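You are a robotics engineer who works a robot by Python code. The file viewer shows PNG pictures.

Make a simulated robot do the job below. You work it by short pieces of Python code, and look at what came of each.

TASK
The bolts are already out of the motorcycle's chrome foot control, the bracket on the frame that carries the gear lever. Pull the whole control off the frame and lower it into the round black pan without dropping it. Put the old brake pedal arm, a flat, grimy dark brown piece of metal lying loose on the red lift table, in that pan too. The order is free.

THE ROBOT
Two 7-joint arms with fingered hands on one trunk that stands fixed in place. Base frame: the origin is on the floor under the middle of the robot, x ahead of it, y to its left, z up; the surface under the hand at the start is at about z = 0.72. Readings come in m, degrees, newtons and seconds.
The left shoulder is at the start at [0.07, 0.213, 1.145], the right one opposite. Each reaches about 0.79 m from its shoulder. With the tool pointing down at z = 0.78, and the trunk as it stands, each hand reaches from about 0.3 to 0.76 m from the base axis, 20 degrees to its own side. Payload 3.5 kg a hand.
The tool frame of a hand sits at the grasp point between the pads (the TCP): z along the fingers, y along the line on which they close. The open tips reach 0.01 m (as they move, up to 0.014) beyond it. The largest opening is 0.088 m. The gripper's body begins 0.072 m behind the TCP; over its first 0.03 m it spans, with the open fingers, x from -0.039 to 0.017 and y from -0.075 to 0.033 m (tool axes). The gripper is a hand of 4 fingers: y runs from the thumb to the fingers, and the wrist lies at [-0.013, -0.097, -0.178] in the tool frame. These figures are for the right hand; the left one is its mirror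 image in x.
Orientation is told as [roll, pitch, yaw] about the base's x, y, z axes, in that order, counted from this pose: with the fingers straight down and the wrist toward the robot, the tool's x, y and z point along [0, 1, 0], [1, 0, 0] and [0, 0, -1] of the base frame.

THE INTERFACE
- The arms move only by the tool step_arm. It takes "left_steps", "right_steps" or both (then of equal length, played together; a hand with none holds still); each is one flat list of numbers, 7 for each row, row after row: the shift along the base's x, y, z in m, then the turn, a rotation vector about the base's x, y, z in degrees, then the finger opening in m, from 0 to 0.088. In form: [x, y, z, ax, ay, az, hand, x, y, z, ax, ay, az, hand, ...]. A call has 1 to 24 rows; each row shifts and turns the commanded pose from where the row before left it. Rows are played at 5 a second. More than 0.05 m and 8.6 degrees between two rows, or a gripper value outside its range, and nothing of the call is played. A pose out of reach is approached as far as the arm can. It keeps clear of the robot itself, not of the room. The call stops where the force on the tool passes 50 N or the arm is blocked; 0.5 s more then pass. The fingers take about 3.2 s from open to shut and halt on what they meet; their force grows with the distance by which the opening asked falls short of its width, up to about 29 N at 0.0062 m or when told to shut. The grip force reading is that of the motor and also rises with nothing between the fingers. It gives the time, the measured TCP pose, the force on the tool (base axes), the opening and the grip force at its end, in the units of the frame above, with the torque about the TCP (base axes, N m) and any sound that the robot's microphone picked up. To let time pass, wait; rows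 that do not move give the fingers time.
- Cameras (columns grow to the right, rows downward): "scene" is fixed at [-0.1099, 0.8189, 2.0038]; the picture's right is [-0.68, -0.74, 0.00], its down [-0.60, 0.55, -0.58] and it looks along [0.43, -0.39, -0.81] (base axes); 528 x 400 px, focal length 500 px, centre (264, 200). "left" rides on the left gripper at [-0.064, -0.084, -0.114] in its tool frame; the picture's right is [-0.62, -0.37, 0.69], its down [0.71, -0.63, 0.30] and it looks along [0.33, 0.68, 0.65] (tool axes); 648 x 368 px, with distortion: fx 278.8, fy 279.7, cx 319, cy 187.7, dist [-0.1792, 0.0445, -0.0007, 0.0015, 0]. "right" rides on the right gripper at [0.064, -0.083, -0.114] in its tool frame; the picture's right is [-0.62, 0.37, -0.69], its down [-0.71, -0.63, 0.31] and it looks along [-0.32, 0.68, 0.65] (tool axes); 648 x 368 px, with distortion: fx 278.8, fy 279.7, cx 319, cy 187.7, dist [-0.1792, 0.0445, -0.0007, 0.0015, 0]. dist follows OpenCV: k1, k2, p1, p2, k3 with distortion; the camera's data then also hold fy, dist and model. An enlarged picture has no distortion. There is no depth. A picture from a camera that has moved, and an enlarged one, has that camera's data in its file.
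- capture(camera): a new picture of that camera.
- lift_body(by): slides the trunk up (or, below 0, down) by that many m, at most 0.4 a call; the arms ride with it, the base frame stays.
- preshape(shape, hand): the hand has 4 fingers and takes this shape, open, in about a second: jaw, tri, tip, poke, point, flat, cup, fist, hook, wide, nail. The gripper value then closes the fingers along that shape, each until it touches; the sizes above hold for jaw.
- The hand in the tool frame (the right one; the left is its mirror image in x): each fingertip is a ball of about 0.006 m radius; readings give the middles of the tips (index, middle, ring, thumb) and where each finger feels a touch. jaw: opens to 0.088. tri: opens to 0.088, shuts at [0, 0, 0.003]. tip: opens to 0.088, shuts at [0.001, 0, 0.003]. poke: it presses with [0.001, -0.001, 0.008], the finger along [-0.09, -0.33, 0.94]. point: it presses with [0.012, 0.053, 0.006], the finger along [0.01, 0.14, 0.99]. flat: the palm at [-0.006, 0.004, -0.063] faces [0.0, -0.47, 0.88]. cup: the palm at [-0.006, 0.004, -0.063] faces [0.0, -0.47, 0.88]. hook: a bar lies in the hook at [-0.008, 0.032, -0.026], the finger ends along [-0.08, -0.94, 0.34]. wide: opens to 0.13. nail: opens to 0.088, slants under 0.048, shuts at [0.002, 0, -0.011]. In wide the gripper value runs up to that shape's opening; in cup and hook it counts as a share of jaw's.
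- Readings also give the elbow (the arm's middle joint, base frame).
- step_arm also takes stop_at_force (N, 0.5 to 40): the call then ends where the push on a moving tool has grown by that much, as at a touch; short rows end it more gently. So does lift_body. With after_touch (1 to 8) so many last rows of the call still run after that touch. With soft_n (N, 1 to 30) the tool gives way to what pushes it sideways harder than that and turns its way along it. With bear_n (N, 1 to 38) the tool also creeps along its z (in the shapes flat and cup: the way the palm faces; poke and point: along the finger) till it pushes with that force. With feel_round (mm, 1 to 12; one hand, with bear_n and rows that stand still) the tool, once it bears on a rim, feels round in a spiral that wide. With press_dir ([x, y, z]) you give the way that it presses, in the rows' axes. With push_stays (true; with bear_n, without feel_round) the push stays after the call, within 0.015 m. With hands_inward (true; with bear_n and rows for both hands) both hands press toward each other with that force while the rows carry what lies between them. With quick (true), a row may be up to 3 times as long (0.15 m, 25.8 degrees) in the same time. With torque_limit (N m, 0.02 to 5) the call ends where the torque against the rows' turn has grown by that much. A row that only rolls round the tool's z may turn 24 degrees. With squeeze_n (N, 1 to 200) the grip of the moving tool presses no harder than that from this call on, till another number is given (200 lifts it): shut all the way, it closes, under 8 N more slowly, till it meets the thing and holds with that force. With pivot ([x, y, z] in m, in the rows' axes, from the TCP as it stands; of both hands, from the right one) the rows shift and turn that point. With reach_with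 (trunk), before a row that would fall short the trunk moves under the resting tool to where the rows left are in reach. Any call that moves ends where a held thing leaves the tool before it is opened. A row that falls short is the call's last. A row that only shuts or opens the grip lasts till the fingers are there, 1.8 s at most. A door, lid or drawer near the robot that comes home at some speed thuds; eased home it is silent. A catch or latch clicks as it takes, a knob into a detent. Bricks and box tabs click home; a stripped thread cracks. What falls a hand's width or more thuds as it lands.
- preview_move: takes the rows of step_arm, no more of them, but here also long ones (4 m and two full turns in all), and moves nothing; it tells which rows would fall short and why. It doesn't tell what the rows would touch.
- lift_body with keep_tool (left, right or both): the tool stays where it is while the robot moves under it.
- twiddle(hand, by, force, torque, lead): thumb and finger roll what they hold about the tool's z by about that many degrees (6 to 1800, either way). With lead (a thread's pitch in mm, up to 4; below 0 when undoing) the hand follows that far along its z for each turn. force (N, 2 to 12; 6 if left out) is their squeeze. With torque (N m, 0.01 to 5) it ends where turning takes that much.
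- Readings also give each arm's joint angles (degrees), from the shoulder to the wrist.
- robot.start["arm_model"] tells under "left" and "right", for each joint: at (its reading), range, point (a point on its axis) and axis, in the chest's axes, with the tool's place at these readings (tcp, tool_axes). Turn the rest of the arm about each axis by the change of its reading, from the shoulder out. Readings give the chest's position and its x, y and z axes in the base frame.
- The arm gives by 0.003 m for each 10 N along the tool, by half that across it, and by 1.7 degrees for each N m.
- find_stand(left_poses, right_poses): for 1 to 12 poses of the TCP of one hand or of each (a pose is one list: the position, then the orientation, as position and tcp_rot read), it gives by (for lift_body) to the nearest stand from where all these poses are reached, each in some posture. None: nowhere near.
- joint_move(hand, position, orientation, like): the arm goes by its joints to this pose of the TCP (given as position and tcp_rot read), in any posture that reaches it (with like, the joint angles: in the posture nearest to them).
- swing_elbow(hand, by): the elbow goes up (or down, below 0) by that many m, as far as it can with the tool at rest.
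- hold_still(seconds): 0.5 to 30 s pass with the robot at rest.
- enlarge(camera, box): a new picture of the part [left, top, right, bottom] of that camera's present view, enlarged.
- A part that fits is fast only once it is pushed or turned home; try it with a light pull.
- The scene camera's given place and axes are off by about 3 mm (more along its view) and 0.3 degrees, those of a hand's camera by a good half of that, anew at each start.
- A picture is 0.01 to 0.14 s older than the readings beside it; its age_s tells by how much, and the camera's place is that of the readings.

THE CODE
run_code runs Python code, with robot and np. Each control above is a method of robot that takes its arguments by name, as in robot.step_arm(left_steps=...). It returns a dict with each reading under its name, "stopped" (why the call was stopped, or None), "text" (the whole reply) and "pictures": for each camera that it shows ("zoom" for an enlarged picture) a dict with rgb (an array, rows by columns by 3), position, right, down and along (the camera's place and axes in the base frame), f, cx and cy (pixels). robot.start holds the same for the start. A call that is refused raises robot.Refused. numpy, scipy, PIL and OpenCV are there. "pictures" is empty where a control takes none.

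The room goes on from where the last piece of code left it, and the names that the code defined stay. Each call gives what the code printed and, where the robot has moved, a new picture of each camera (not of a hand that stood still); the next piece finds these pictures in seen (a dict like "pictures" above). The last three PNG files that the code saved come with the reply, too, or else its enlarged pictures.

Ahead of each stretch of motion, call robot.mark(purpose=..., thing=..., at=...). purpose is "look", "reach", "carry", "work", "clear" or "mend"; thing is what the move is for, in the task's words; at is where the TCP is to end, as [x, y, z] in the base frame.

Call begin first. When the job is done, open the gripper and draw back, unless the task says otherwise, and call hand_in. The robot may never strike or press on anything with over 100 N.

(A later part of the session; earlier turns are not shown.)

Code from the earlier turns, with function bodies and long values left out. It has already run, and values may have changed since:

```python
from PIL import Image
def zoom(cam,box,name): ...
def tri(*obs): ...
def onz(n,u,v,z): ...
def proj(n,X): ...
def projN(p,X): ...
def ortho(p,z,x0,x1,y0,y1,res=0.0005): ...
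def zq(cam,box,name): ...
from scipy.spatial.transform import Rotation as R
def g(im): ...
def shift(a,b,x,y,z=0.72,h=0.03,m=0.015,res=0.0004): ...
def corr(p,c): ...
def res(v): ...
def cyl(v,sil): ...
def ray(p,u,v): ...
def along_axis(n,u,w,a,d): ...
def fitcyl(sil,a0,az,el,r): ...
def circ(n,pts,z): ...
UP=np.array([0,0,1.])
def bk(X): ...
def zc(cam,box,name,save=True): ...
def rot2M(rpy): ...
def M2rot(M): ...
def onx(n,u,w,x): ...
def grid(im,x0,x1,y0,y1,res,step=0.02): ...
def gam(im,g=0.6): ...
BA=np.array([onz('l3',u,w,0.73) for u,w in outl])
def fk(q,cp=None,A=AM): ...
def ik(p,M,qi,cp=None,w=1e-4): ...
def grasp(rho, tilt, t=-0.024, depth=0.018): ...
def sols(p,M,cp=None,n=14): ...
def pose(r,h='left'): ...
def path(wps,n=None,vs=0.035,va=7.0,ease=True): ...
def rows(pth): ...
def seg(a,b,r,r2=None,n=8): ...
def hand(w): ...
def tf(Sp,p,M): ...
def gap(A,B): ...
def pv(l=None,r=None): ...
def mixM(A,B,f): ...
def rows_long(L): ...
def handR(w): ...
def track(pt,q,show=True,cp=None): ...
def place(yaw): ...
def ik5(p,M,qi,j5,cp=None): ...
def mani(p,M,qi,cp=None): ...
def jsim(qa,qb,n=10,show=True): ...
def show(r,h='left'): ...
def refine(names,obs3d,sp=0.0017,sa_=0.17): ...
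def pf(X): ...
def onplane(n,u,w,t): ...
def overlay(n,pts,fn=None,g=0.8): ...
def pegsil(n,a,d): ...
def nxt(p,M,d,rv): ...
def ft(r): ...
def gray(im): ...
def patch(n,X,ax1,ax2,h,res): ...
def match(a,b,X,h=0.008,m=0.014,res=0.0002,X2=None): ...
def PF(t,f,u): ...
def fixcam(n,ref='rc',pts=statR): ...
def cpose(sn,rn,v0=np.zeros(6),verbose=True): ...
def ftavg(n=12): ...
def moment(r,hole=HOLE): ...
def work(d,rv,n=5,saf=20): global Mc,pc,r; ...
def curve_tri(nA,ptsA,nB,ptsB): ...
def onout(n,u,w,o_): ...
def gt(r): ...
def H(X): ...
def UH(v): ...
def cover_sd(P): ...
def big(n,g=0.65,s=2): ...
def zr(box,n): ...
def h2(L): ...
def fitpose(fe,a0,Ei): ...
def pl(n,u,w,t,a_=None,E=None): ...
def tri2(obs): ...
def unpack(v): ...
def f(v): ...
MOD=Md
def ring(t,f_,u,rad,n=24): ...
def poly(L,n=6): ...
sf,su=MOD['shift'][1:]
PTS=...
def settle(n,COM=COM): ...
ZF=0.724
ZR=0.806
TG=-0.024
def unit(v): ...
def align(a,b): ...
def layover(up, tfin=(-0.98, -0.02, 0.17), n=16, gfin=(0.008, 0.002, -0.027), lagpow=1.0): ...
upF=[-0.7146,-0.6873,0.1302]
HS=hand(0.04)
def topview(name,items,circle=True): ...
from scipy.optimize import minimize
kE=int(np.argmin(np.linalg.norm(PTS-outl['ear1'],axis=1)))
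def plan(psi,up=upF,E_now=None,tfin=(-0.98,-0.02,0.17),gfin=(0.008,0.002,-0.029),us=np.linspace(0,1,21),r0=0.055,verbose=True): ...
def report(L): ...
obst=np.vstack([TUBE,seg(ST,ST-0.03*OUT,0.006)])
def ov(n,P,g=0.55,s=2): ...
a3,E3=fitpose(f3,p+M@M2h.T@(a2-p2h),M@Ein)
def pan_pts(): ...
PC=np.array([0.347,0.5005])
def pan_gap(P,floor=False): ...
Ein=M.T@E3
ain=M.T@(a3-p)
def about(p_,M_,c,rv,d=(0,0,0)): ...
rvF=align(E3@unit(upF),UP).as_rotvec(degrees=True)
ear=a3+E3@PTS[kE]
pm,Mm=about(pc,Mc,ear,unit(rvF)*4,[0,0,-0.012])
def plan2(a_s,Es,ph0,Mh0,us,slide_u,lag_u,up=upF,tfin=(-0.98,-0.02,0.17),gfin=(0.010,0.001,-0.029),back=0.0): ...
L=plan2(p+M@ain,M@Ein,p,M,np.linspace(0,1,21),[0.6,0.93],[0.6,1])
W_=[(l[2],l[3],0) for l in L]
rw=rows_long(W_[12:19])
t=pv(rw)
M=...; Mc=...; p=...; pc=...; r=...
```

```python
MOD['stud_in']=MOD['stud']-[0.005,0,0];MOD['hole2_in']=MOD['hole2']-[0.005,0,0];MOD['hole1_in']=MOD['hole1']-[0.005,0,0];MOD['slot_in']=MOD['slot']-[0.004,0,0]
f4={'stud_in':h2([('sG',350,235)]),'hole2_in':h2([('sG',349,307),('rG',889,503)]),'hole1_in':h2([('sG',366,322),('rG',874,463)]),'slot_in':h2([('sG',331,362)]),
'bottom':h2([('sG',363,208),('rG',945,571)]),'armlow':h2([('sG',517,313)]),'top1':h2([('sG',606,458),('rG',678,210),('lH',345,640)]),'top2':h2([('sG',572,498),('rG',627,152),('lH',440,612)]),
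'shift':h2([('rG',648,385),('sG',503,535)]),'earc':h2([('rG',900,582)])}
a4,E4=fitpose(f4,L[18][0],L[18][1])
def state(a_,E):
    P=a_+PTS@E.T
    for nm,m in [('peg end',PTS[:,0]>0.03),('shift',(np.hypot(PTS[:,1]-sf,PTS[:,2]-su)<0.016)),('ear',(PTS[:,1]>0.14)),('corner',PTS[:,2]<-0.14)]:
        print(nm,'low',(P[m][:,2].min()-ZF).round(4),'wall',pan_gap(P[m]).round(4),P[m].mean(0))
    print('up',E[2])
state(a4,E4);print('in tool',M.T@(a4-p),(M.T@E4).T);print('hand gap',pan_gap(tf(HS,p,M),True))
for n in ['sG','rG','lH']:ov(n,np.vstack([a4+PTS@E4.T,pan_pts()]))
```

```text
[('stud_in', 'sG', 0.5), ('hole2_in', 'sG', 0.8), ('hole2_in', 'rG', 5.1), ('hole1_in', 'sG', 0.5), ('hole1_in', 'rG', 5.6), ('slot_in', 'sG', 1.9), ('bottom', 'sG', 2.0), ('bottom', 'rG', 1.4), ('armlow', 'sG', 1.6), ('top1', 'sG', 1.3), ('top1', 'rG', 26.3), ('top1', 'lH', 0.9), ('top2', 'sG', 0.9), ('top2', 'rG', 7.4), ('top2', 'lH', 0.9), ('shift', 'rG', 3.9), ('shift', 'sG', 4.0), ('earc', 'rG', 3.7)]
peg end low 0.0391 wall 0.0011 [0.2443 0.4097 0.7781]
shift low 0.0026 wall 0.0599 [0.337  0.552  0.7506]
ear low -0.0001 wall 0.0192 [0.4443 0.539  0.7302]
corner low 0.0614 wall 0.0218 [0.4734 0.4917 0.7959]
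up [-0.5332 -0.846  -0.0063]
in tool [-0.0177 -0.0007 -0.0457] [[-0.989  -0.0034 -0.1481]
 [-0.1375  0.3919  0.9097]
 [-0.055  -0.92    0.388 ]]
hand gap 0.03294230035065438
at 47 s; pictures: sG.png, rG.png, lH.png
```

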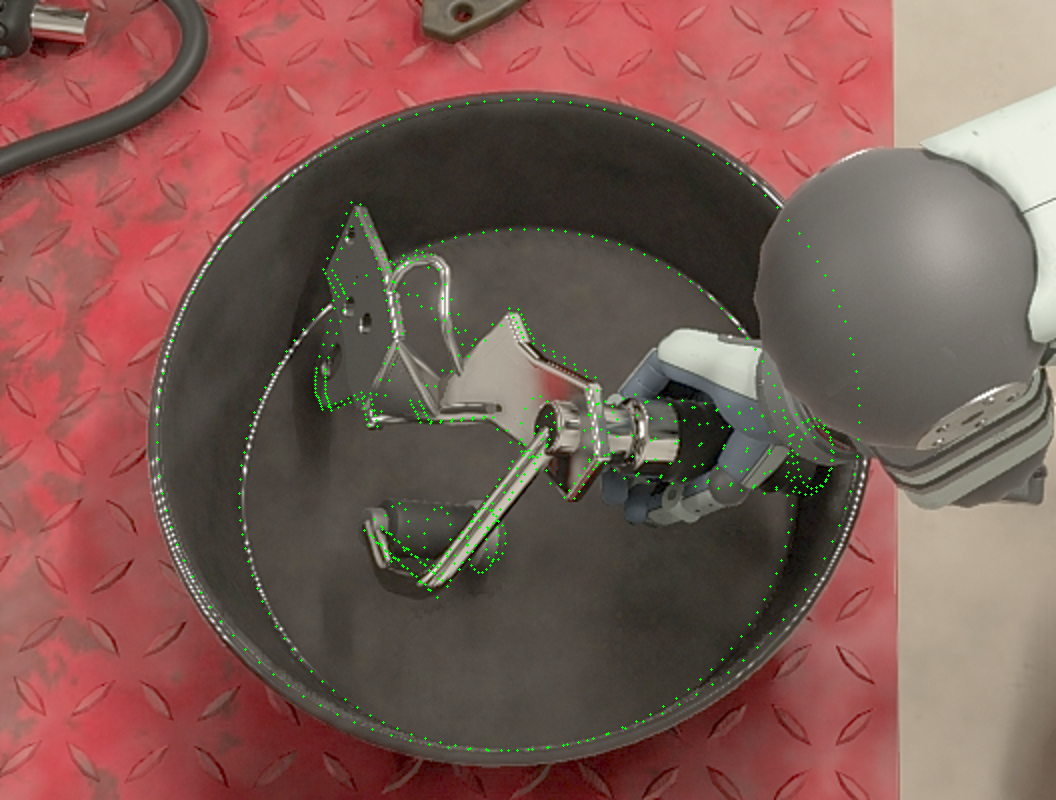

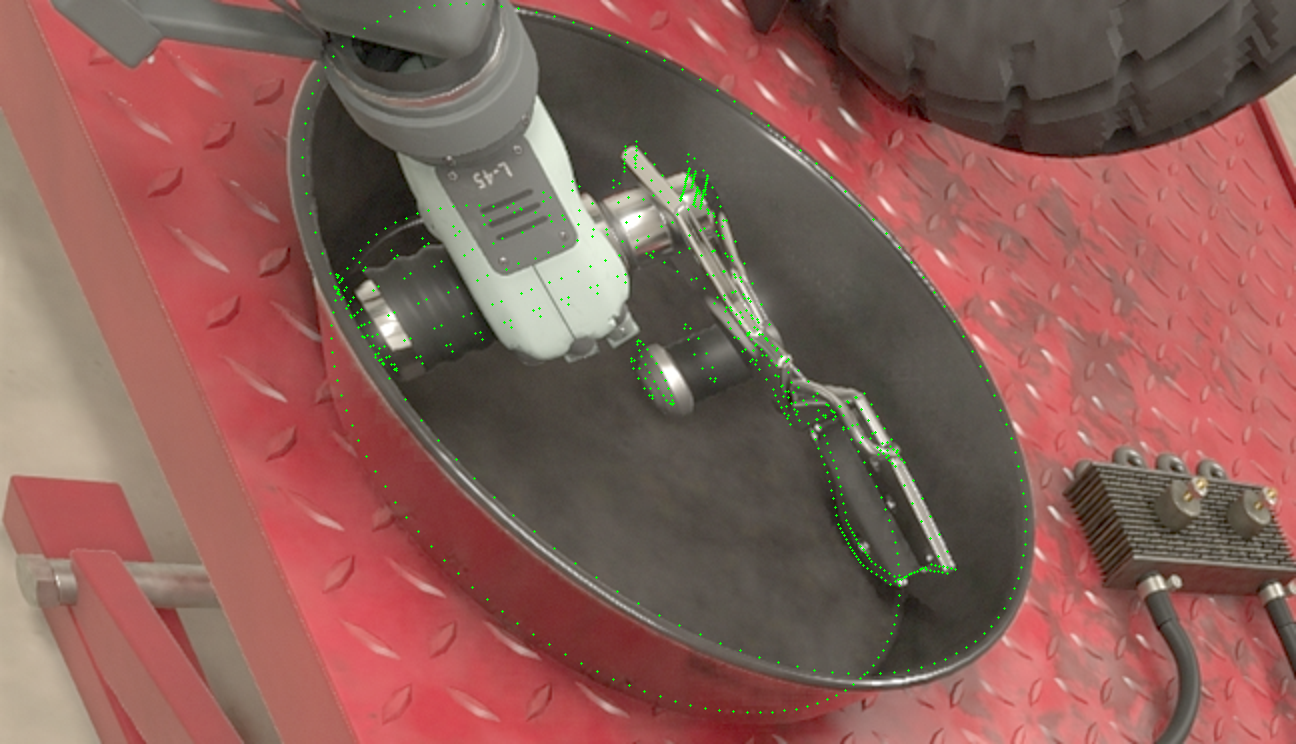

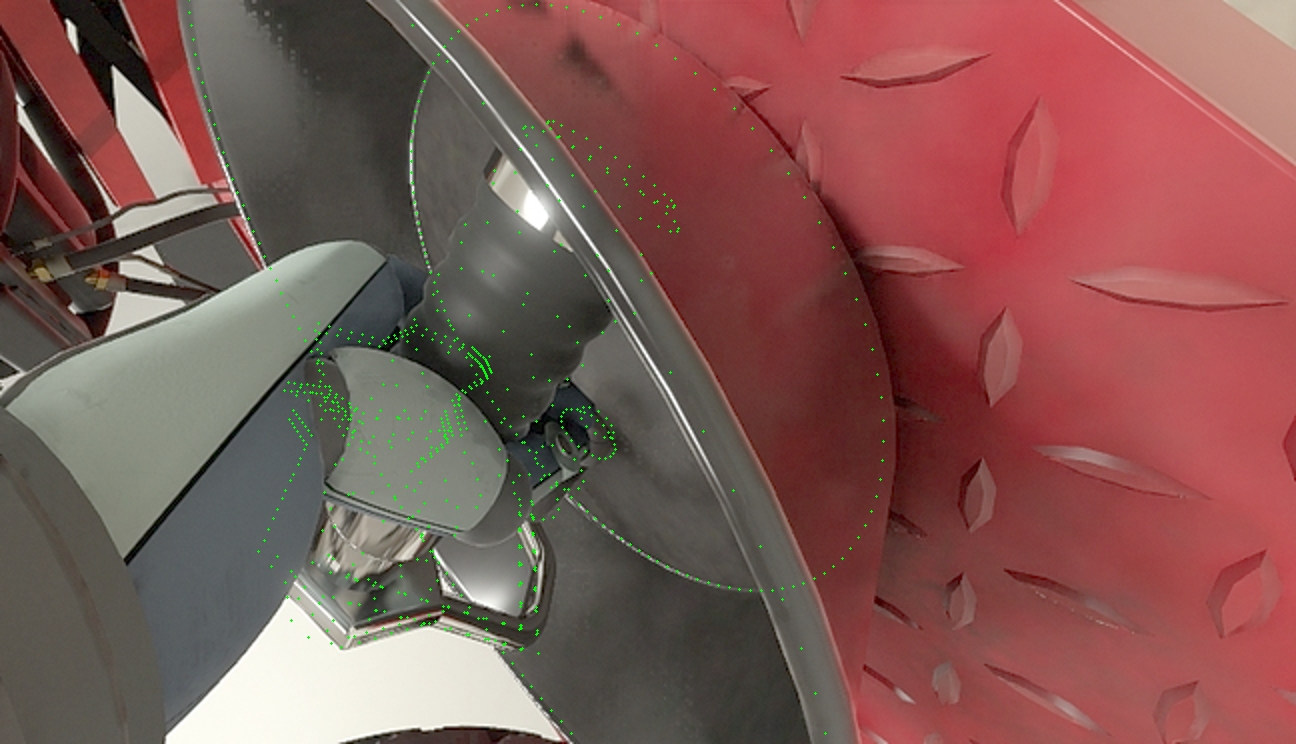

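```python
for tf_ in [(-0.989,0,-0.148),(-1,0,-0.03),(-1,0,0.08)]:
    L=plan2(a4,E4,p,M,np.linspace(0,1,5),[0,0.75],[0,1],tfin=tf_,gfin=M.T@(a4+TG*E4[:,0]-p),back=0.002);report(L)
    a_,E_,p_,M_=L[-1];state(a_,E_)
    CP=np.c_[a_+PTS@E_.T,np.zeros(len(PTS))]
    print('open',[ (round(pan_gap(tf(hand(0.06),p_-M_[:,2]*d+UP*d*0.15,M_),True),3),round(gap(tf(hand(0.06),p_-M_[:,2]*d+UP*d*0.15,M_),CP),3)) for d in (0,0.02,0.04,0.06,0.08)])
    print(pv(rows_long([(l[2],l[3],0) for l in L]+[(p_-M_[:,2]*0.07+UP*0.01,M_,0.06)])))
```

```text
fit gap 0.003129968914889269 slide along 0.016360053883307427 across 0.026729401365901743 angle 15.920320959253079 z0 0.7238757564762874
[0.2734 0.483  0.7801] [ 43.  19. -20.] ctl 0.001 hand 0.033 strut 24 wrist [0.1906 0.3948 0.9433]
[0.2736 0.4898 0.7752] [ 47.  20. -19.] ctl 0.002 hand 0.028 strut 23 wrist [0.1901 0.3906 0.9315]
[0.2739 0.497  0.77  ] [ 51.  21. -18.] ctl 0.004 hand 0.022 strut 21 wrist [0.1898 0.3872 0.9187]
[0.2742 0.5045 0.7646] [ 55.  22. -16.] ctl 0.005 hand 0.014 strut 19 wrist [0.1894 0.3847 0.9051]
[0.274  0.5019 0.759 ] [ 59.  23. -15.] ctl 0.001 hand 0.003 strut 16 wrist [0.1887 0.3727 0.8905]
peg end low -0.0001 wall 0.0012 [0.2452 0.432  0.7364]
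shift low -0.0001 wall 0.0406 [0.3379 0.5761 0.7506]
ear low -0.0001 wall 0.005 [0.4456 0.569  0.7293]
corner low 0.0474 wall 0.0169 [0.4737 0.5055 0.78  ]
up [-0.7146 -0.6873  0.1302]
open [(np.float64(0.003), np.float64(-0.002)), (np.float64(0.005), np.float64(0.004)), (np.float64(0.007), np.float64(0.009)), (np.float64(0.007), np.float64(0.012)), (np.float64(0.006), np.float64(0.024))]
['every row is in reach']
fit gap 0.003129968914889269 slide along 0.016360053883307427 across 0.026729401365901743 angle 15.920320959253079 z0 0.7238757564762874
[0.2734 0.483  0.7801] [ 43.  19. -20.] ctl 0.001 hand 0.033 strut 24 wrist [0.1906 0.3948 0.9433]
[0.2731 0.489  0.7744] [ 45.  20. -19.] ctl 0.002 hand 0.027 strut 23 wrist [0.192  0.393  0.9341]
[0.2727 0.4954 0.7684] [ 48.  21. -18.] ctl 0.004 hand 0.021 strut 21 wrist [0.1935 0.3919 0.9242]
[0.2724 0.5022 0.7621] [ 50.  22. -16.] ctl 0.005 hand 0.014 strut 19 wrist [0.195  0.3912 0.9136]
[0.2717 0.499  0.7555] [ 53.  23. -15.] ctl 0.001 hand 0.007 strut 16 wrist [0.196  0.3808 0.9024]
peg end low -0.0001 wall 0.0012 [0.2452 0.432  0.7364]
shift low -0.0001 wall 0.0406 [0.3379 0.5761 0.7506]
ear low -0.0001 wall 0.005 [0.4456 0.569  0.7293]
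corner low 0.0474 wall 0.0169 [0.4737 0.5055 0.78  ]
up [-0.7146 -0.6873  0.1302]
open [(np.float64(0.004), np.float64(-0.002)), (np.float64(0.014), np.float64(0.004)), (np.float64(0.017), np.float64(0.01)), (np.float64(0.018), np.float64(0.012)), (np.float64(0.017), np.float64(0.025))]
['every row is in reach']
fit gap 0.003129968914889269 slide along 0.016360053883307427 across 0.026729401365901743 angle 15.920320959253079 z0 0.7238757564762874
[0.2734 0.483  0.7801] [ 43.  19. -20.] ctl 0.001 hand 0.033 strut 24 wrist [0.1906 0.3948 0.9433]
[0.2725 0.4882 0.7738] [ 44.  20. -19.] ctl 0.002 hand 0.026 strut 23 wrist [0.1937 0.3954 0.9364]
[0.2717 0.4938 0.7671] [ 44.  21. -18.] ctl 0.004 hand 0.019 strut 21 wrist [0.1969 0.3965 0.929 ]
[0.2709 0.4998 0.76  ] [ 45.  22. -16.] ctl 0.005 hand 0.012 strut 19 wrist [0.2    0.398  0.9209]
[0.2697 0.4959 0.7527] [ 46.  23. -15.] ctl 0.001 hand 0.004 strut 16 wrist [0.2027 0.3897 0.9124]
peg end low -0.0001 wall 0.0012 [0.2452 0.432  0.7364]
shift low -0.0001 wall 0.0406 [0.3379 0.5761 0.7506]
ear low -0.0001 wall 0.005 [0.4456 0.569  0.7293]
corner low 0.0474 wall 0.0169 [0.4737 0.5055 0.78  ]
up [-0.7146 -0.6873  0.1302]
open [(np.float64(0.001), np.float64(-0.002)), (np.float64(0.016), np.float64(0.005)), (np.float64(0.026), np.float64(0.01)), (np.float64(0.027), np.float64(0.013)), (np.float64(0.028), np.float64(0.025))]
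['every row is in reach']
at 47 s; pictures: scene
```

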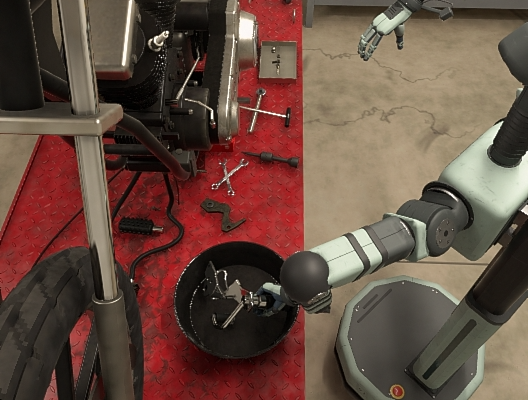

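```python
L=plan2(a4,E4,p,M,np.linspace(0,1,7),[0,0.8],[0,1],tfin=(-1,0,-0.015),gfin=M.T@(a4+TG*E4[:,0]-p),back=0.001)
W_=[(l[2],l[3],0) for l in L]+[(L[-1][2]-UP*0.002*i,L[-1][3],0) for i in (1,2)]
r=robot.step_arm(left_steps=rows_long(W_),stop_at_force=7);show(r);ft(r);gt(r);print(L[-1][2])
pp,Mp=p,M;p,M=pose(r)
zc('scene',[160,225,320,365],'sH',False);zr([130,0,290,105],'rH');zc('left',[140,20,520,368],'lI',False)
for n in ['sH','rH','lI']:ov(n,np.vstack([L[-1][0]+PTS@L[-1][1].T,pan_pts()]))
```

```text
fit gap 0.003129968914889269 slide along 0.017360053883307476 across 0.02672940136590181 angle 15.920320959253079 z0 0.7238757564762874
t 49.7 stopped stopped in row 8 (left hand): the force on the tool changed by as much as was asked; the commanded pose now lies on the row's line, as far along as the tool got
  left_position [0.273, 0.4989, 0.7564]
  left_tcp_rot [51.4, 23.2, -15.1]
  left_contact_force [1.8, 0.6, -7.9]
  left_wrist_torque [0.23, -0.1, 0.02]
  left_width 0.0022
  left_grasp_force 28.8
  left_shape jaw
  left_fingertips [[-0.0063, 0.0013, 0.0015], [0.0088, -0.0013, 0.0024], [0.0223, 0.0012, -0.0019], [0.0013, -0.0032, -0.0029]]
  left_touch [[-0.0085, 0.0167, -0.0387], None, None, [-0.0001, -0.0174, -0.034]]
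  left_joint angles [141.5, 81.8, -35.0, 126.0, -29.7, 62.0, -153.2]
  left_elbow [0.1031, 0.5079, 1.1518]
  left joints allow a turn about the tool's z of [0.0, 0.0]
  chest position [0.0034, 0.0015, 1.1438]
F fwd/out/up [-0.85 -1.7  -7.9 ] T [-0.23 -0.09  0.02]
T about grip (bike) [-0.18  0.06 -0.02] (tool) [-0.06  0.12 -0.13]
[0.2723 0.4991 0.7551]
at 50 s; pictures: scene, left, sH.png, rH.png, lI.png
```

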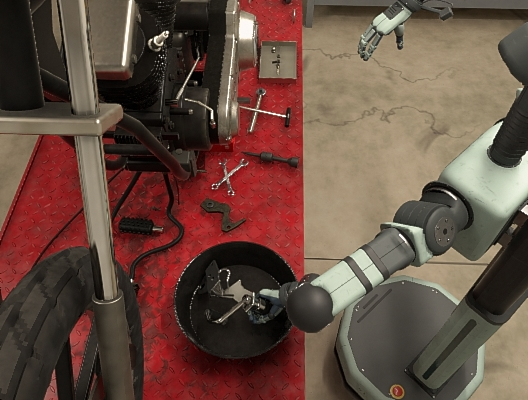

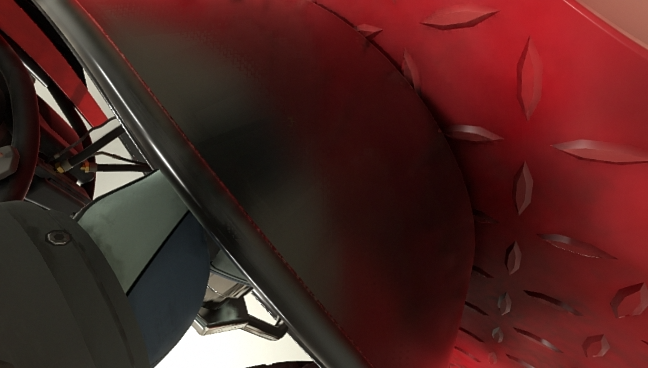

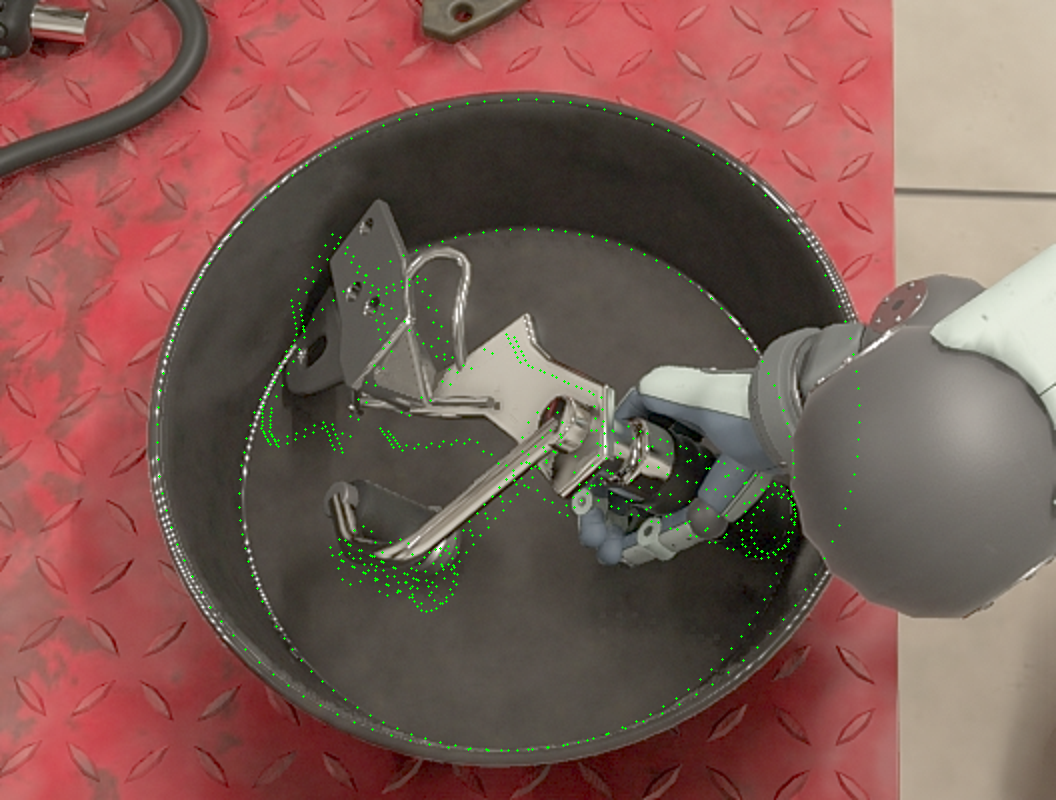

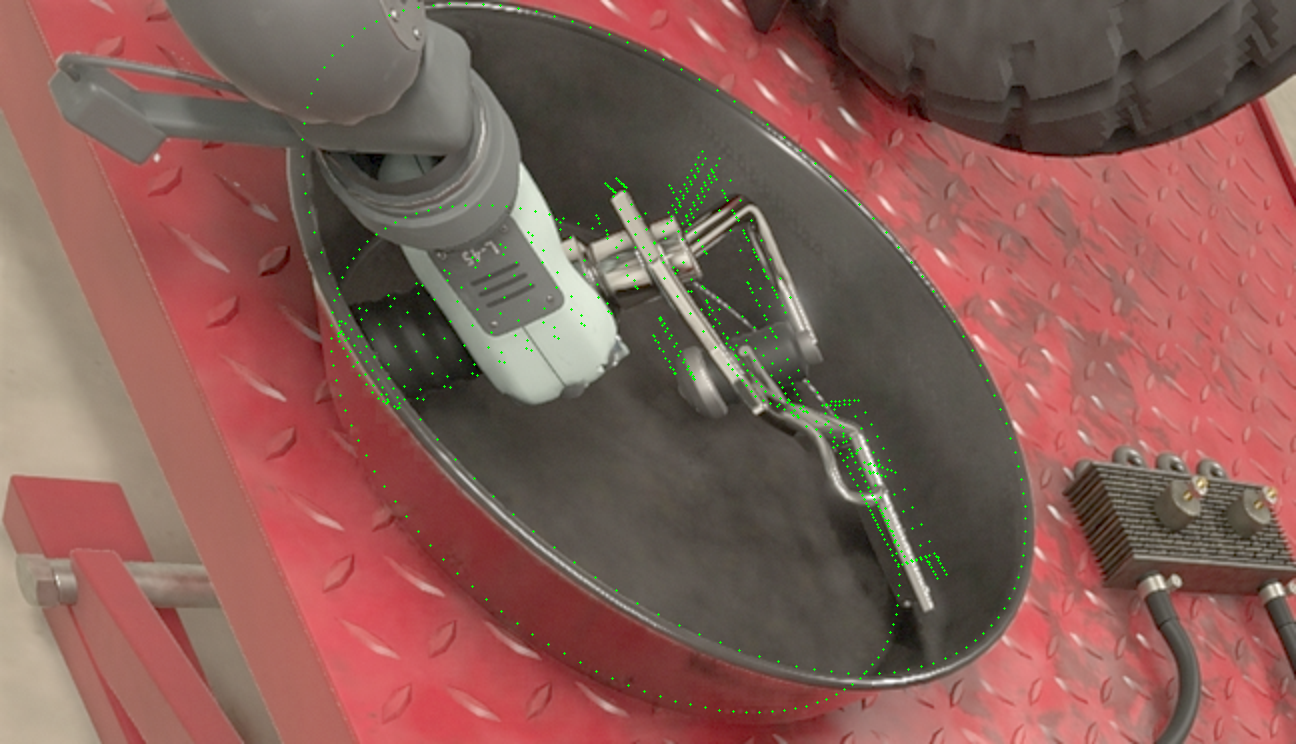

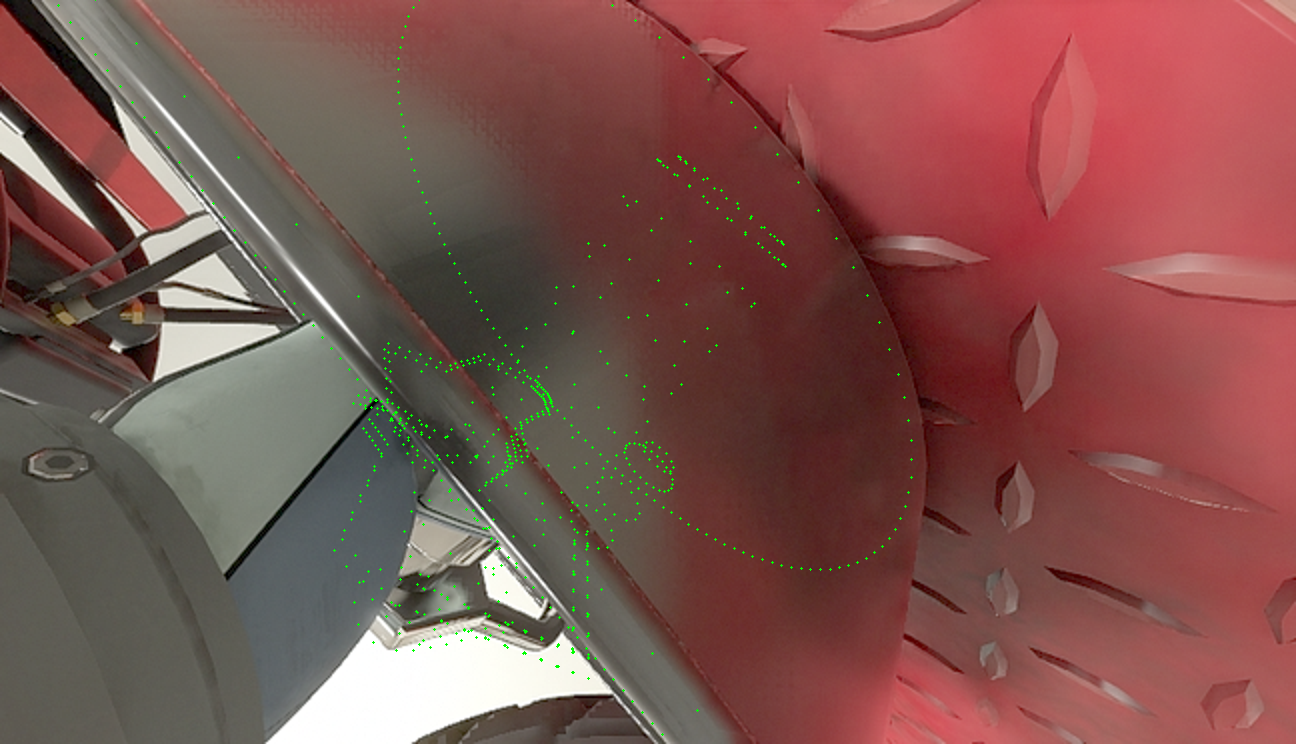

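```python
print(r['text'])
f5={'stud_in':h2([('sH',367,226)]),'hole2_in':h2([('sH',354,292)]),'hole1_in':h2([('sH',373,305)]),'slot_in':h2([('sH',314,350)]),
'bottom':h2([('sH',385,203),('rH',926,611)]),'armlow':h2([('sH',528,316),('rH',760,411)]),'top1':h2([('sH',606,456),('lI',392,642)]),'top2':h2([('sH',566,495),('lI',486,612)]),
'shift':h2([('rH',688,385),('sH',452,553)])}
a5,E5=fitpose(f5,L[-1][0],L[-1][1]);state(a5,E5);print('in tool',M.T@(a5-p),(M.T@E5).T)
Hh=tf(HS,p,M);g_=np.array([pan_gap(h[None],True) for h in Hh]);print([(HS[i].round(3).tolist(),round(g_[i],4)) for i in np.argsort(g_)[:5]])
for n in ['sH','rH']:ov(n,np.vstack([a5+PTS@E5.T,pan_pts()]))
zc('scene',[235,280,305,335],'sI',False);big('sI',0.4)
```

```text
time_s: 49.7
left_position: [0.273, 0.4989, 0.7564]
left_tcp_rot: [51.4, 23.2, -15.1]
left_contact_force: [1.8, 0.6, -7.9]
left_wrist_torque: [0.23, -0.1, 0.02]
left_width: 0.0022
left_grasp_force: 28.8
left_shape: jaw
left_fingertips: [[-0.0063, 0.0013, 0.0015], [0.0088, -0.0013, 0.0024], [0.0223, 0.0012, -0.0019], [0.0013, -0.0032, -0.0029]]
left_touch: [[-0.0085, 0.0167, -0.0387], -, -, [-0.0001, -0.0174, -0.034]]
left_joint angles: [141.5, 81.8, -35.0, 126.0, -29.7, 62.0, -153.2]
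left_elbow: [0.1031, 0.5079, 1.1518]
right_position: [0.4404, -0.0811, 1.21]
right_tcp_rot: [-0.1, -0.1, 69.9]
right_contact_force: [0.2, -0.8, -0.8]
right_wrist_torque: [0.02, -0.02, -0.03]
right_width: 0.0878
right_grasp_force: 0.1
right_shape: jaw
right_fingertips: [[0.0052, 0.0486, 0.0025], [-0.0082, 0.0502, 0.0029], [-0.0229, 0.0499, -0.0004], [-0.0002, -0.0502, 0.001]]
right_joint angles: [151.1, 35.0, 62.4, 96.6, 44.1, -50.1, -71.2]
right_elbow: [0.205, -0.3601, 1.3606]
left joints allow a turn about the tool's z of: [0.0, 0.0]
trunk travel left (down, up): [-0.708, 0.132]
chest position: [0.0034, 0.0015, 1.1438]
chest axes: [[1.0, -0.0001, -0.0025], [0.0001, 1.0, -0.0021], [0.0025, 0.0021, 1.0]]
stopped in row 8 (left hand): the force on the tool changed by as much as was asked; the commanded pose now lies on the row's line, as far along as the tool got
[('stud_in', 'sH', 1.0), ('hole2_in', 'sH', 0.4), ('hole1_in', 'sH', 1.0), ('slot_in', 'sH', 1.9), ('bottom', 'sH', 2.5), ('bottom', 'rH', 1.1), ('armlow', 'sH', 2.9), ('armlow', 'rH', 3.3), ('top1', 'sH', 0.3), ('top1', 'lI', 0.4), ('top2', 'sH', 1.2), ('top2', 'lI', 1.1), ('shift', 'rH', 5.7), ('shift', 'sH', 1.3)]
peg end low 0.0066 wall 0.0008 [0.2411 0.4328 0.7435]
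shift low 0.0029 wall 0.0515 [0.3508 0.5649 0.7533]
ear low 0.0011 wall 0.0069 [0.4565 0.5444 0.7306]
corner low 0.0494 wall 0.013 [0.4775 0.4789 0.7822]
up [-0.6968 -0.7051  0.1315]
in tool [-0.0164 -0.0042 -0.0464] [[-0.997  -0.0748  0.0176]
 [-0.0196  0.4685  0.8833]
 [ 0.0743 -0.8803  0.4686]]
[([-0.005, 0.026, 0.008, 0.006], np.float64(0.008)), ([-0.005, 0.027, -0.001, 0.006], np.float64(0.0127)), ([-0.007, -0.035, -0.105, 0.016], np.float64(0.0133)), ([0.013, -0.06, -0.128, 0.042], np.float64(0.0147)), ([-0.007, -0.026, -0.099, 0.016], np.float64(0.0168))]
at 50 s; pictures: sH.png, rH.png, sI.png
```

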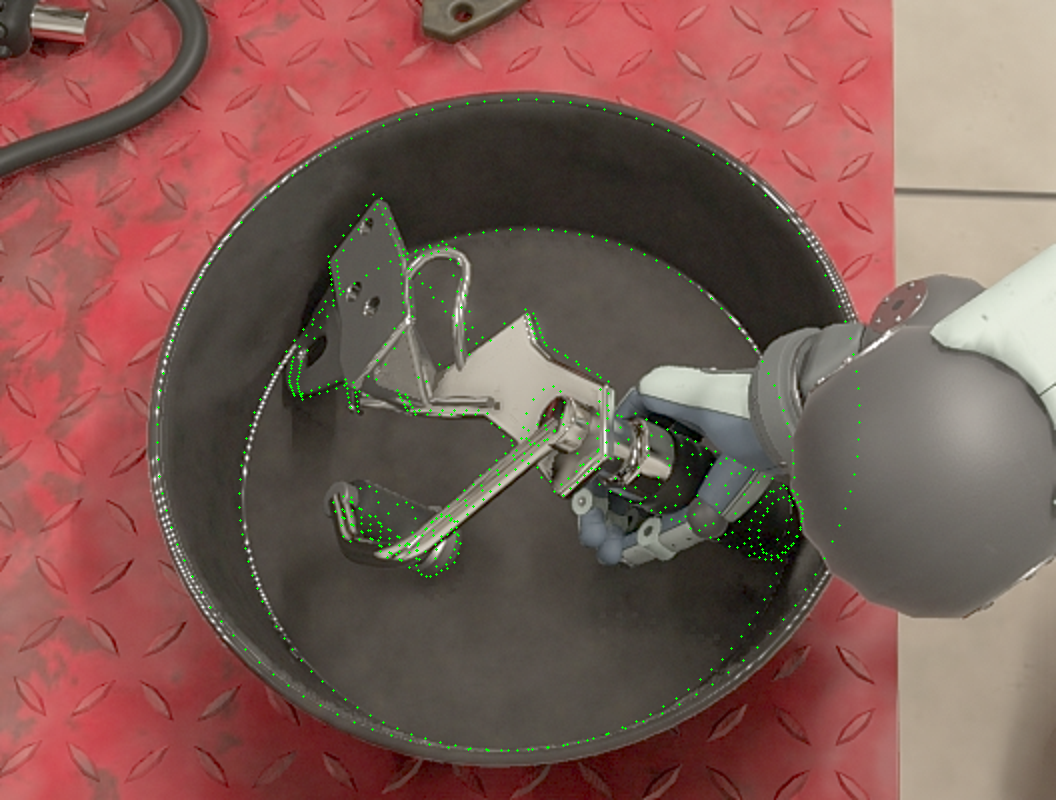

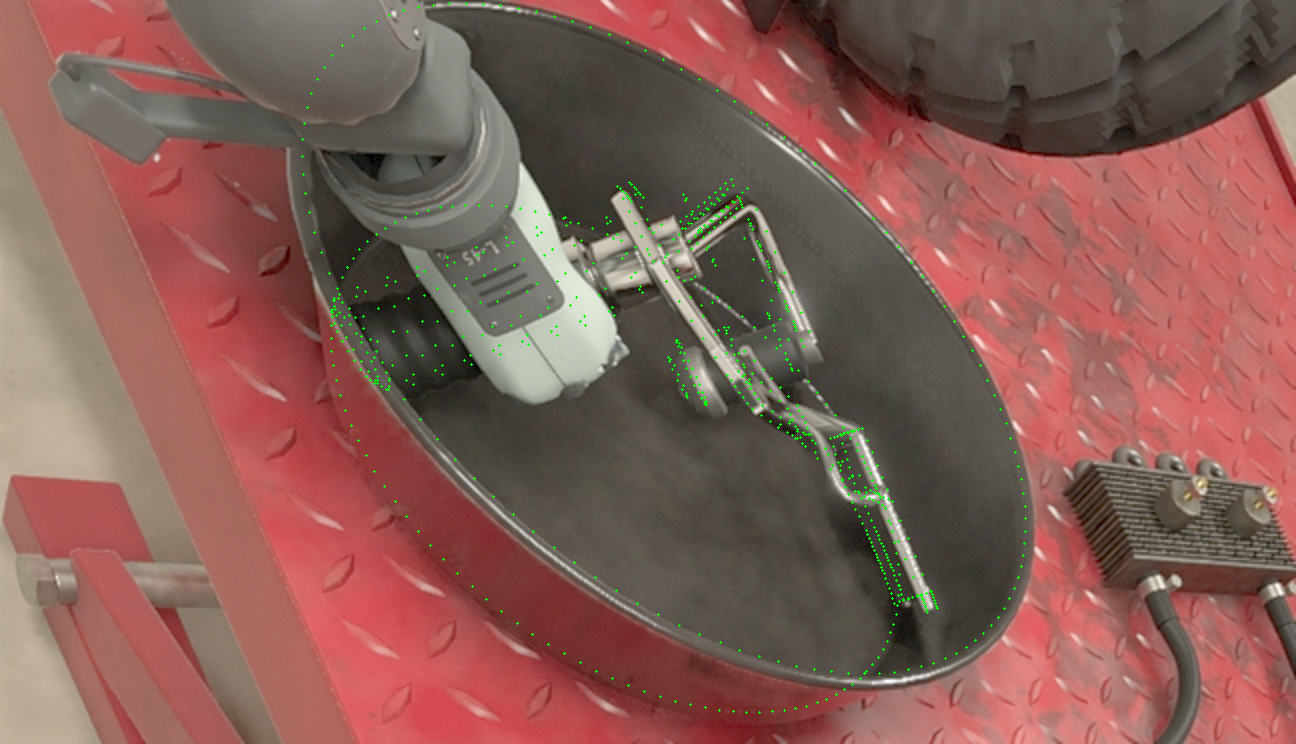

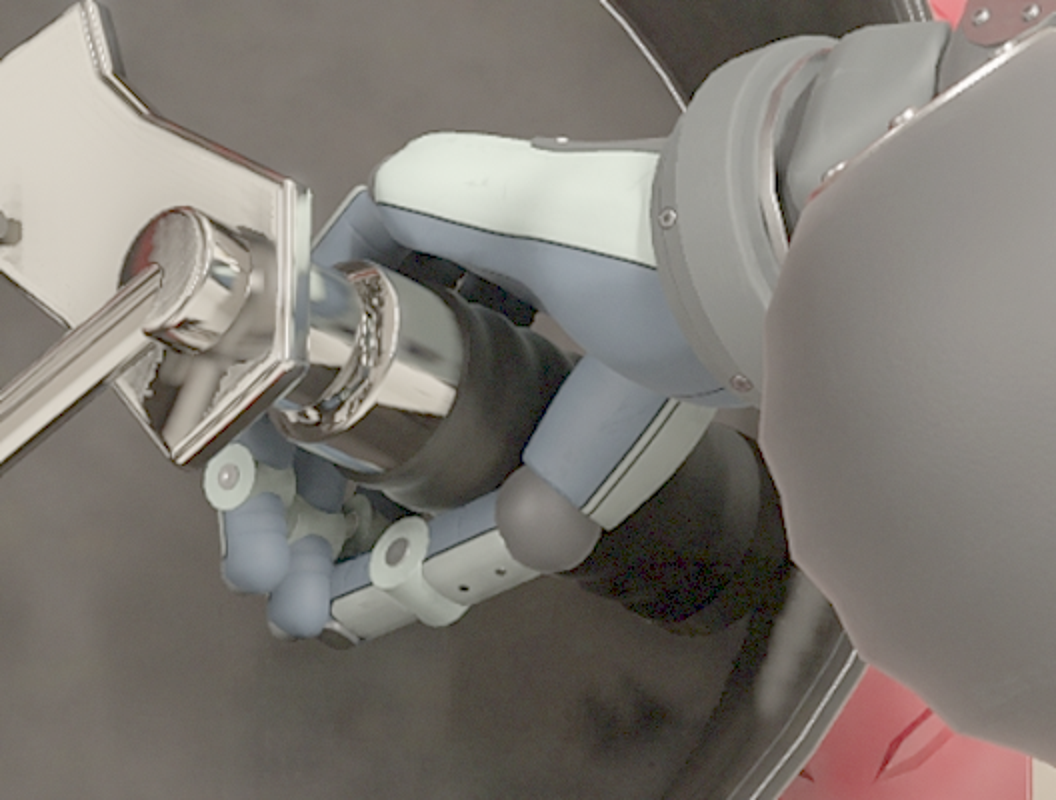

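```python
_hand=hand
def hand(w):return np.vstack([_hand(w),seg([-0.025,-0.07,-0.128],[-0.066,-0.09,-0.122],0.01)])
CP=np.c_[a5+PTS@E5.T-[0,0,0.003],np.full(len(PTS),0.002)]
BAd=poly(list(BA),4)
def brake_grasp(yaw):
    Mb=rot2M([0,0,yaw]);xh,yh=Mb[:2,0],Mb[:2,1]
    corner=np.array([0.6123,0.3298]);x0=corner@xh+0.0085+0.005
    def cross(i,j,x):
        a_,b_=BA[i,:2],BA[j,:2];u=(x-a_@xh)/((b_-a_)@xh);return (a_+u*(b_-a_))@yh
    yf=cross(12,13,x0+0.002);yt=cross(5,6,x0)
    print('width',yf-yt,'COM x in tool',np.array([0.621,0.337])@xh-x0)
    return np.r_[xh*x0+yh*(yf+yt)/2,0.734],Mb
pB,MB=brake_grasp(52);print(pB)
Bin=(BAd-pB)@MB
def clear(v,yaw,det=False):
    Mh=rot2M([0,0,yaw]);g=[]
    for dz in (0,0.02,0.05,0.08,0.11):
        ph=np.r_[v,0.739+dz];Bp=np.c_[Bin@Mh.T+ph-[0,0,0.005],np.full(len(Bin),0.002)];Hh=tf(HB,ph,Mh)
        g.append([pan_gap(Bp),gap(Bp,CP),pan_gap(Hh),gap(Hh,CP)])
    return np.min(g,0) if det else np.min(g)
HB=hand(0.04)
best={}
for yaw in range(30,111,10):
    s=minimize(lambda v:-clear(v,yaw),[0.36,0.42],method='Nelder-Mead',options=dict(xatol=5e-4,fatol=1e-4));best[yaw]=s.x;print(yaw,s.x,clear(s.x,yaw,True))
yaw=70;Mh=rot2M([0,0,yaw]);ph=np.r_[best[yaw],0.739]
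Image.fromarray(topview('t',[(CP[:,:3],None),(tf(HB,ph,Mh),(0,160,0)),(Bin@Mh.T+ph,(0,0,255))])).save('t.png')
```

```text
width 0.01787964556265187 COM x in tool -0.015922930934033797
[0.5981 0.3336 0.734 ]
30 [0.3536 0.4418] [ 0.0001 -0.0009  0.0316 -0.009 ]
40 [0.3615 0.4402] [-0.0002  0.0026  0.0322 -0.0086]
50 [0.3507 0.4173] [0.0024 0.0108 0.0225 0.0024]
60 [0.3594 0.4197] [0.0014 0.0087 0.023  0.0013]
70 [0.37   0.4218] [-0.0002  0.0002  0.0223 -0.0003]
80 [0.377  0.4256] [-0.0014 -0.0003  0.0227 -0.0014]
90 [0.344  0.4319] [-0.0015 -0.0006  0.024  -0.0014]
100 [0.349  0.4318] [-0.0023 -0.0003  0.0237 -0.002 ]
110 [0.3397 0.4463] [ 0.0111 -0.0003  0.0312 -0.0093]
at 50 s; pictures: t.png
```

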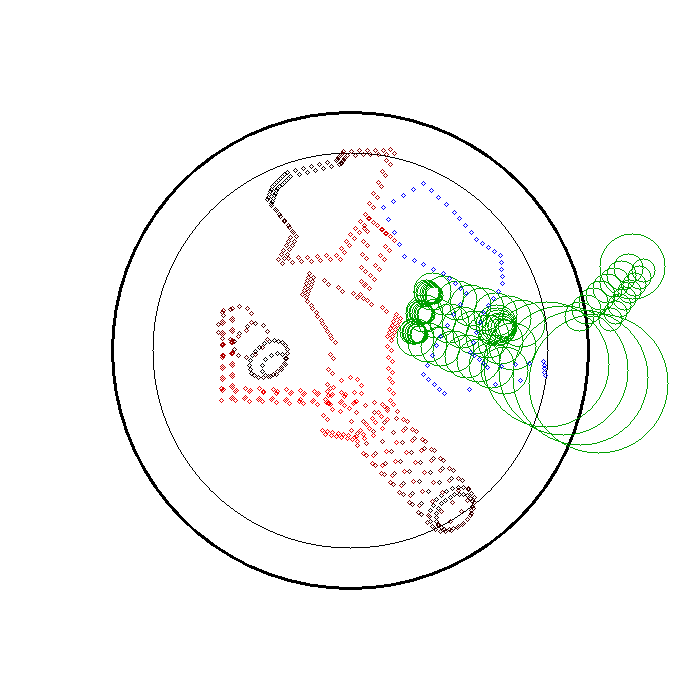

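```python
def brake_grasp(yaw,dx=0.0068):
    Mb=rot2M([0,0,yaw]);xh,yh=Mb[:2,0],Mb[:2,1]
    corner=BA[13,:2];x0=corner@xh+dx+0.005
    def cross(i,j,x):
        a_,b_=BA[i,:2],BA[j,:2];u=(x-a_@xh)/((b_-a_)@xh);return (a_+u*(b_-a_))@yh
    yf=cross(12,13,x0+0.002);yt=cross(5,6,x0)
    print('width',yf-yt,'COM x in tool',np.array([0.621,0.337])@xh-x0)
    return np.r_[xh*x0+yh*(yf+yt)/2,0.734],Mb
pB,MB=brake_grasp(45);print(pB);Bin=(BAd-pB)@MB
HB=hand(0.022)
def cl1(v,yaw,dz):
    Mh=rot2M([0,0,yaw]);ph=np.r_[v,0.737+dz];Bp=np.c_[Bin@Mh.T+ph-[0,0,0.005],np.full(len(Bin),0.001)];Hh=tf(HB,ph,Mh)
    return np.array([pan_gap(Bp),gap(Bp,CP),pan_gap(Hh),gap(Hh,CP)])
def column(yaw,v0):
    out=[]
    for dz in (0,0.015,0.03,0.05,0.07):
        s=minimize(lambda v:-cl1(v,yaw,dz).min()+0.05*np.linalg.norm(v-v0),v0,method='Nelder-Mead',options=dict(xatol=5e-4,fatol=1e-4,initial_simplex=[v0,v0+[0.008,0],v0+[0,0.008]]));v0=s.x;out.append(np.r_[s.x,cl1(s.x,yaw,dz).min()])
    return np.array(out)
for yaw in (25,35,45,55,65,75,90):print(yaw,column(yaw,np.array([0.36,0.425])).round(3).tolist())
for yaw in (-70,-55,-40,-25,-10):print(yaw,column(yaw,np.array([0.275,0.53])).round(3).tolist())
```

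```text
width 0.01738173085973027 COM x in tool -0.01286013294425245
[0.5986 0.3328 0.734 ]
25 [[0.332, 0.428, 0.006], [0.325, 0.419, 0.006], [0.326, 0.415, 0.007], [0.339, 0.421, 0.01], [0.349, 0.42, 0.01]]
35 [[0.334, 0.428, 0.008], [0.339, 0.416, 0.006], [0.34, 0.413, 0.008], [0.344, 0.414, 0.012], [0.353, 0.416, 0.013]]
45 [[0.35, 0.423, 0.007], [0.348, 0.416, 0.004], [0.351, 0.414, 0.008], [0.352, 0.414, 0.014], [0.355, 0.412, 0.019]]
55 [[0.346, 0.431, 0.007], [0.353, 0.419, 0.003], [0.358, 0.416, 0.006], [0.358, 0.416, 0.012], [0.362, 0.415, 0.017]]
65 [[0.349, 0.433, 0.006], [0.34, 0.428, 0.003], [0.365, 0.419, 0.005], [0.361, 0.42, 0.011], [0.367, 0.413, 0.011]]
75 [[0.359, 0.434, 0.005], [0.357, 0.426, 0.001], [0.368, 0.422, 0.004], [0.363, 0.423, 0.009], [0.37, 0.412, 0.004]]
90 [[0.35, 0.437, 0.003], [0.342, 0.43, 0.001], [0.347, 0.427, 0.003], [0.347, 0.427, 0.005], [0.35, 0.427, 0.002]]
-70 [[0.271, 0.535, 0.001], [0.267, 0.544, -0.004], [0.265, 0.547, -0.003], [0.265, 0.547, 0.001], [0.269, 0.549, 0.001]]
-55 [[0.277, 0.535, -0.002], [0.27, 0.538, -0.005], [0.268, 0.544, -0.007], [0.268, 0.544, -0.001], [0.267, 0.545, 0.002]]
-40 [[0.28, 0.53, -0.003], [0.272, 0.534, -0.007], [0.28, 0.542, -0.01], [0.283, 0.544, -0.006], [0.272, 0.545, 0.0]]
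-25 [[0.279, 0.522, -0.003], [0.27, 0.525, -0.008], [0.271, 0.524, -0.01], [0.273, 0.525, -0.005], [0.274, 0.543, 0.0]]
-10 [[0.287, 0.536, -0.003], [0.277, 0.535, -0.007], [0.273, 0.536, -0.006], [0.274, 0.537, -0.001], [0.275, 0.538, 0.001]]
at 50 s; pictures: none, as the robot has not moved
```

```python
pr_=p+[0.001,0.001,-0.002]
def exitpath(p_,M_,w=0.058):
    Mu=mixM(M_,MB,0.06)
    return [(p_,M_,w),(p_-M_[:,2]*0.04+UP*0.003,M_,w),(p_-M_[:,2]*0.08+UP*0.012,Mu,w),(np.array([0.31,0.375,0.865]),mixM(M_,MB,0.3),0.055),(np.array([0.47,0.315,0.86]),mixM(M_,MB,0.8),0.045),(pB+[0,0,0.04],MB,0.036)]
pt=path(exitpath(pr_,M),n=24)
print(np.array([[pan_gap(tf(hand(w),p_,M_),True),gap(tf(hand(w),p_,M_),CP),gap(tf(hand(w),p_,M_),obst)] for p_,M_,w in zip(*pt)]).T.round(3))
rw=np.array(rows(pt)).reshape(-1,7);print(np.linalg.norm(rw[:,:3],axis=1).max(),np.linalg.norm(rw[:,3:6],axis=1).max());print(pv(rows(pt)))
robot.mark(purpose='clear',thing='chrome foot control',at=[0.31,0.375,0.865])
r=robot.step_arm(left_steps=[0.001,0.001,-0.002,0,0,0,0, 0,0,0,0,0,0,0.03, 0,0,0,0,0,0,0.058]);print(r['text'])
p,M=pose(r)
zc('scene',[160,225,320,365],'sJ',False);zr([130,0,290,105],'rJ');zc('scene',[235,280,305,335],'sK',False);big('sK',0.4)
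for n in ['sJ','rJ']:ov(n,np.vstack([a5+PTS@E5.T,pan_pts()]))
```

```text
[[ 0.003  0.011  0.016  0.018  0.022  0.026  0.037  0.043  0.047  0.048  0.051  0.053  0.056  0.059  0.062  0.062  0.06   0.06   0.062  0.069  0.078  0.066
   0.055  0.045  0.036]
 [-0.008 -0.005 -0.001  0.005  0.01   0.02   0.034  0.048  0.064  0.081  0.096  0.106  0.115  0.124  0.126  0.13   0.134  0.134  0.13   0.129  0.13   0.134
   0.14   0.146  0.15 ]
 [ 0.336  0.332  0.326  0.319  0.311  0.302  0.293  0.282  0.269  0.256  0.24   0.224  0.205  0.185  0.164  0.143  0.123  0.105  0.09   0.08   0.075  0.075
   0.075  0.067  0.061]]
0.024842886866275997 6.473475906558839
['left hand would fall short: row 6, 7, 8, 9, 11, 15, 16, 17, 18, 19, 20, 21, 22, 23, 24 (row 6: joint 4 at its end (1 is at the shoulder); short by 0.015 m and 3.0 degrees; another posture of the arm reaches the last pose; with reach_with the robot looks for a place from which the rows are in reach)']
time_s: 52.9
left_position: [0.2743, 0.4998, 0.7558]
left_tcp_rot: [51.0, 23.7, -15.4]
left_contact_force: [0.0, 0.3, 0.2]
left_mean force: [0.16, 0.15, -0.07]
left_wrist_torque: [-0.04, 0.03, 0.01]
left_width: 0.0576
left_grasp_force: 0.0
left_shape: jaw
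left_fingertips: [[-0.0045, 0.0341, 0.0038], [0.0092, 0.0353, 0.0029], [0.0227, 0.0351, 0.0002], [0.0008, -0.036, 0.0014]]
left_joint angles: [142.2, 81.4, -34.8, 125.3, -25.9, 61.2, -149.9]
left_elbow: [0.1069, 0.5084, 1.1511]
right_position: [0.4408, -0.0816, 1.2094]
right_tcp_rot: [-0.1, -0.2, 69.9]
right_contact_force: [0.3, -0.8, 0.3]
right_mean force: [0.03, -0.06, 0.09]
right_wrist_torque: [0.02, -0.01, 0.02]
right_width: 0.0878
right_grasp_force: 0.1
right_shape: jaw
right_fingertips: [[0.0052, 0.0486, 0.0025], [-0.0082, 0.0502, 0.0029], [-0.0229, 0.0499, -0.0004], [-0.0002, -0.0502, 0.001]]
right_joint angles: [151.0, 34.9, 62.4, 96.5, 44.0, -50.0, -71.1]
right_elbow: [0.205, -0.3601, 1.3606]
left joints allow a turn about the tool's z of: [0.0, 0.0]
trunk travel left (down, up): [-0.708, 0.132]
chest position: [0.0029, 0.0009, 1.1433]
chest axes: [[1.0, 0.0, -0.002], [0.0, 1.0, -0.001], [0.002, 0.001, 1.0]]
at 53 s; pictures: scene, left, sK.png, sJ.png, rJ.png
```

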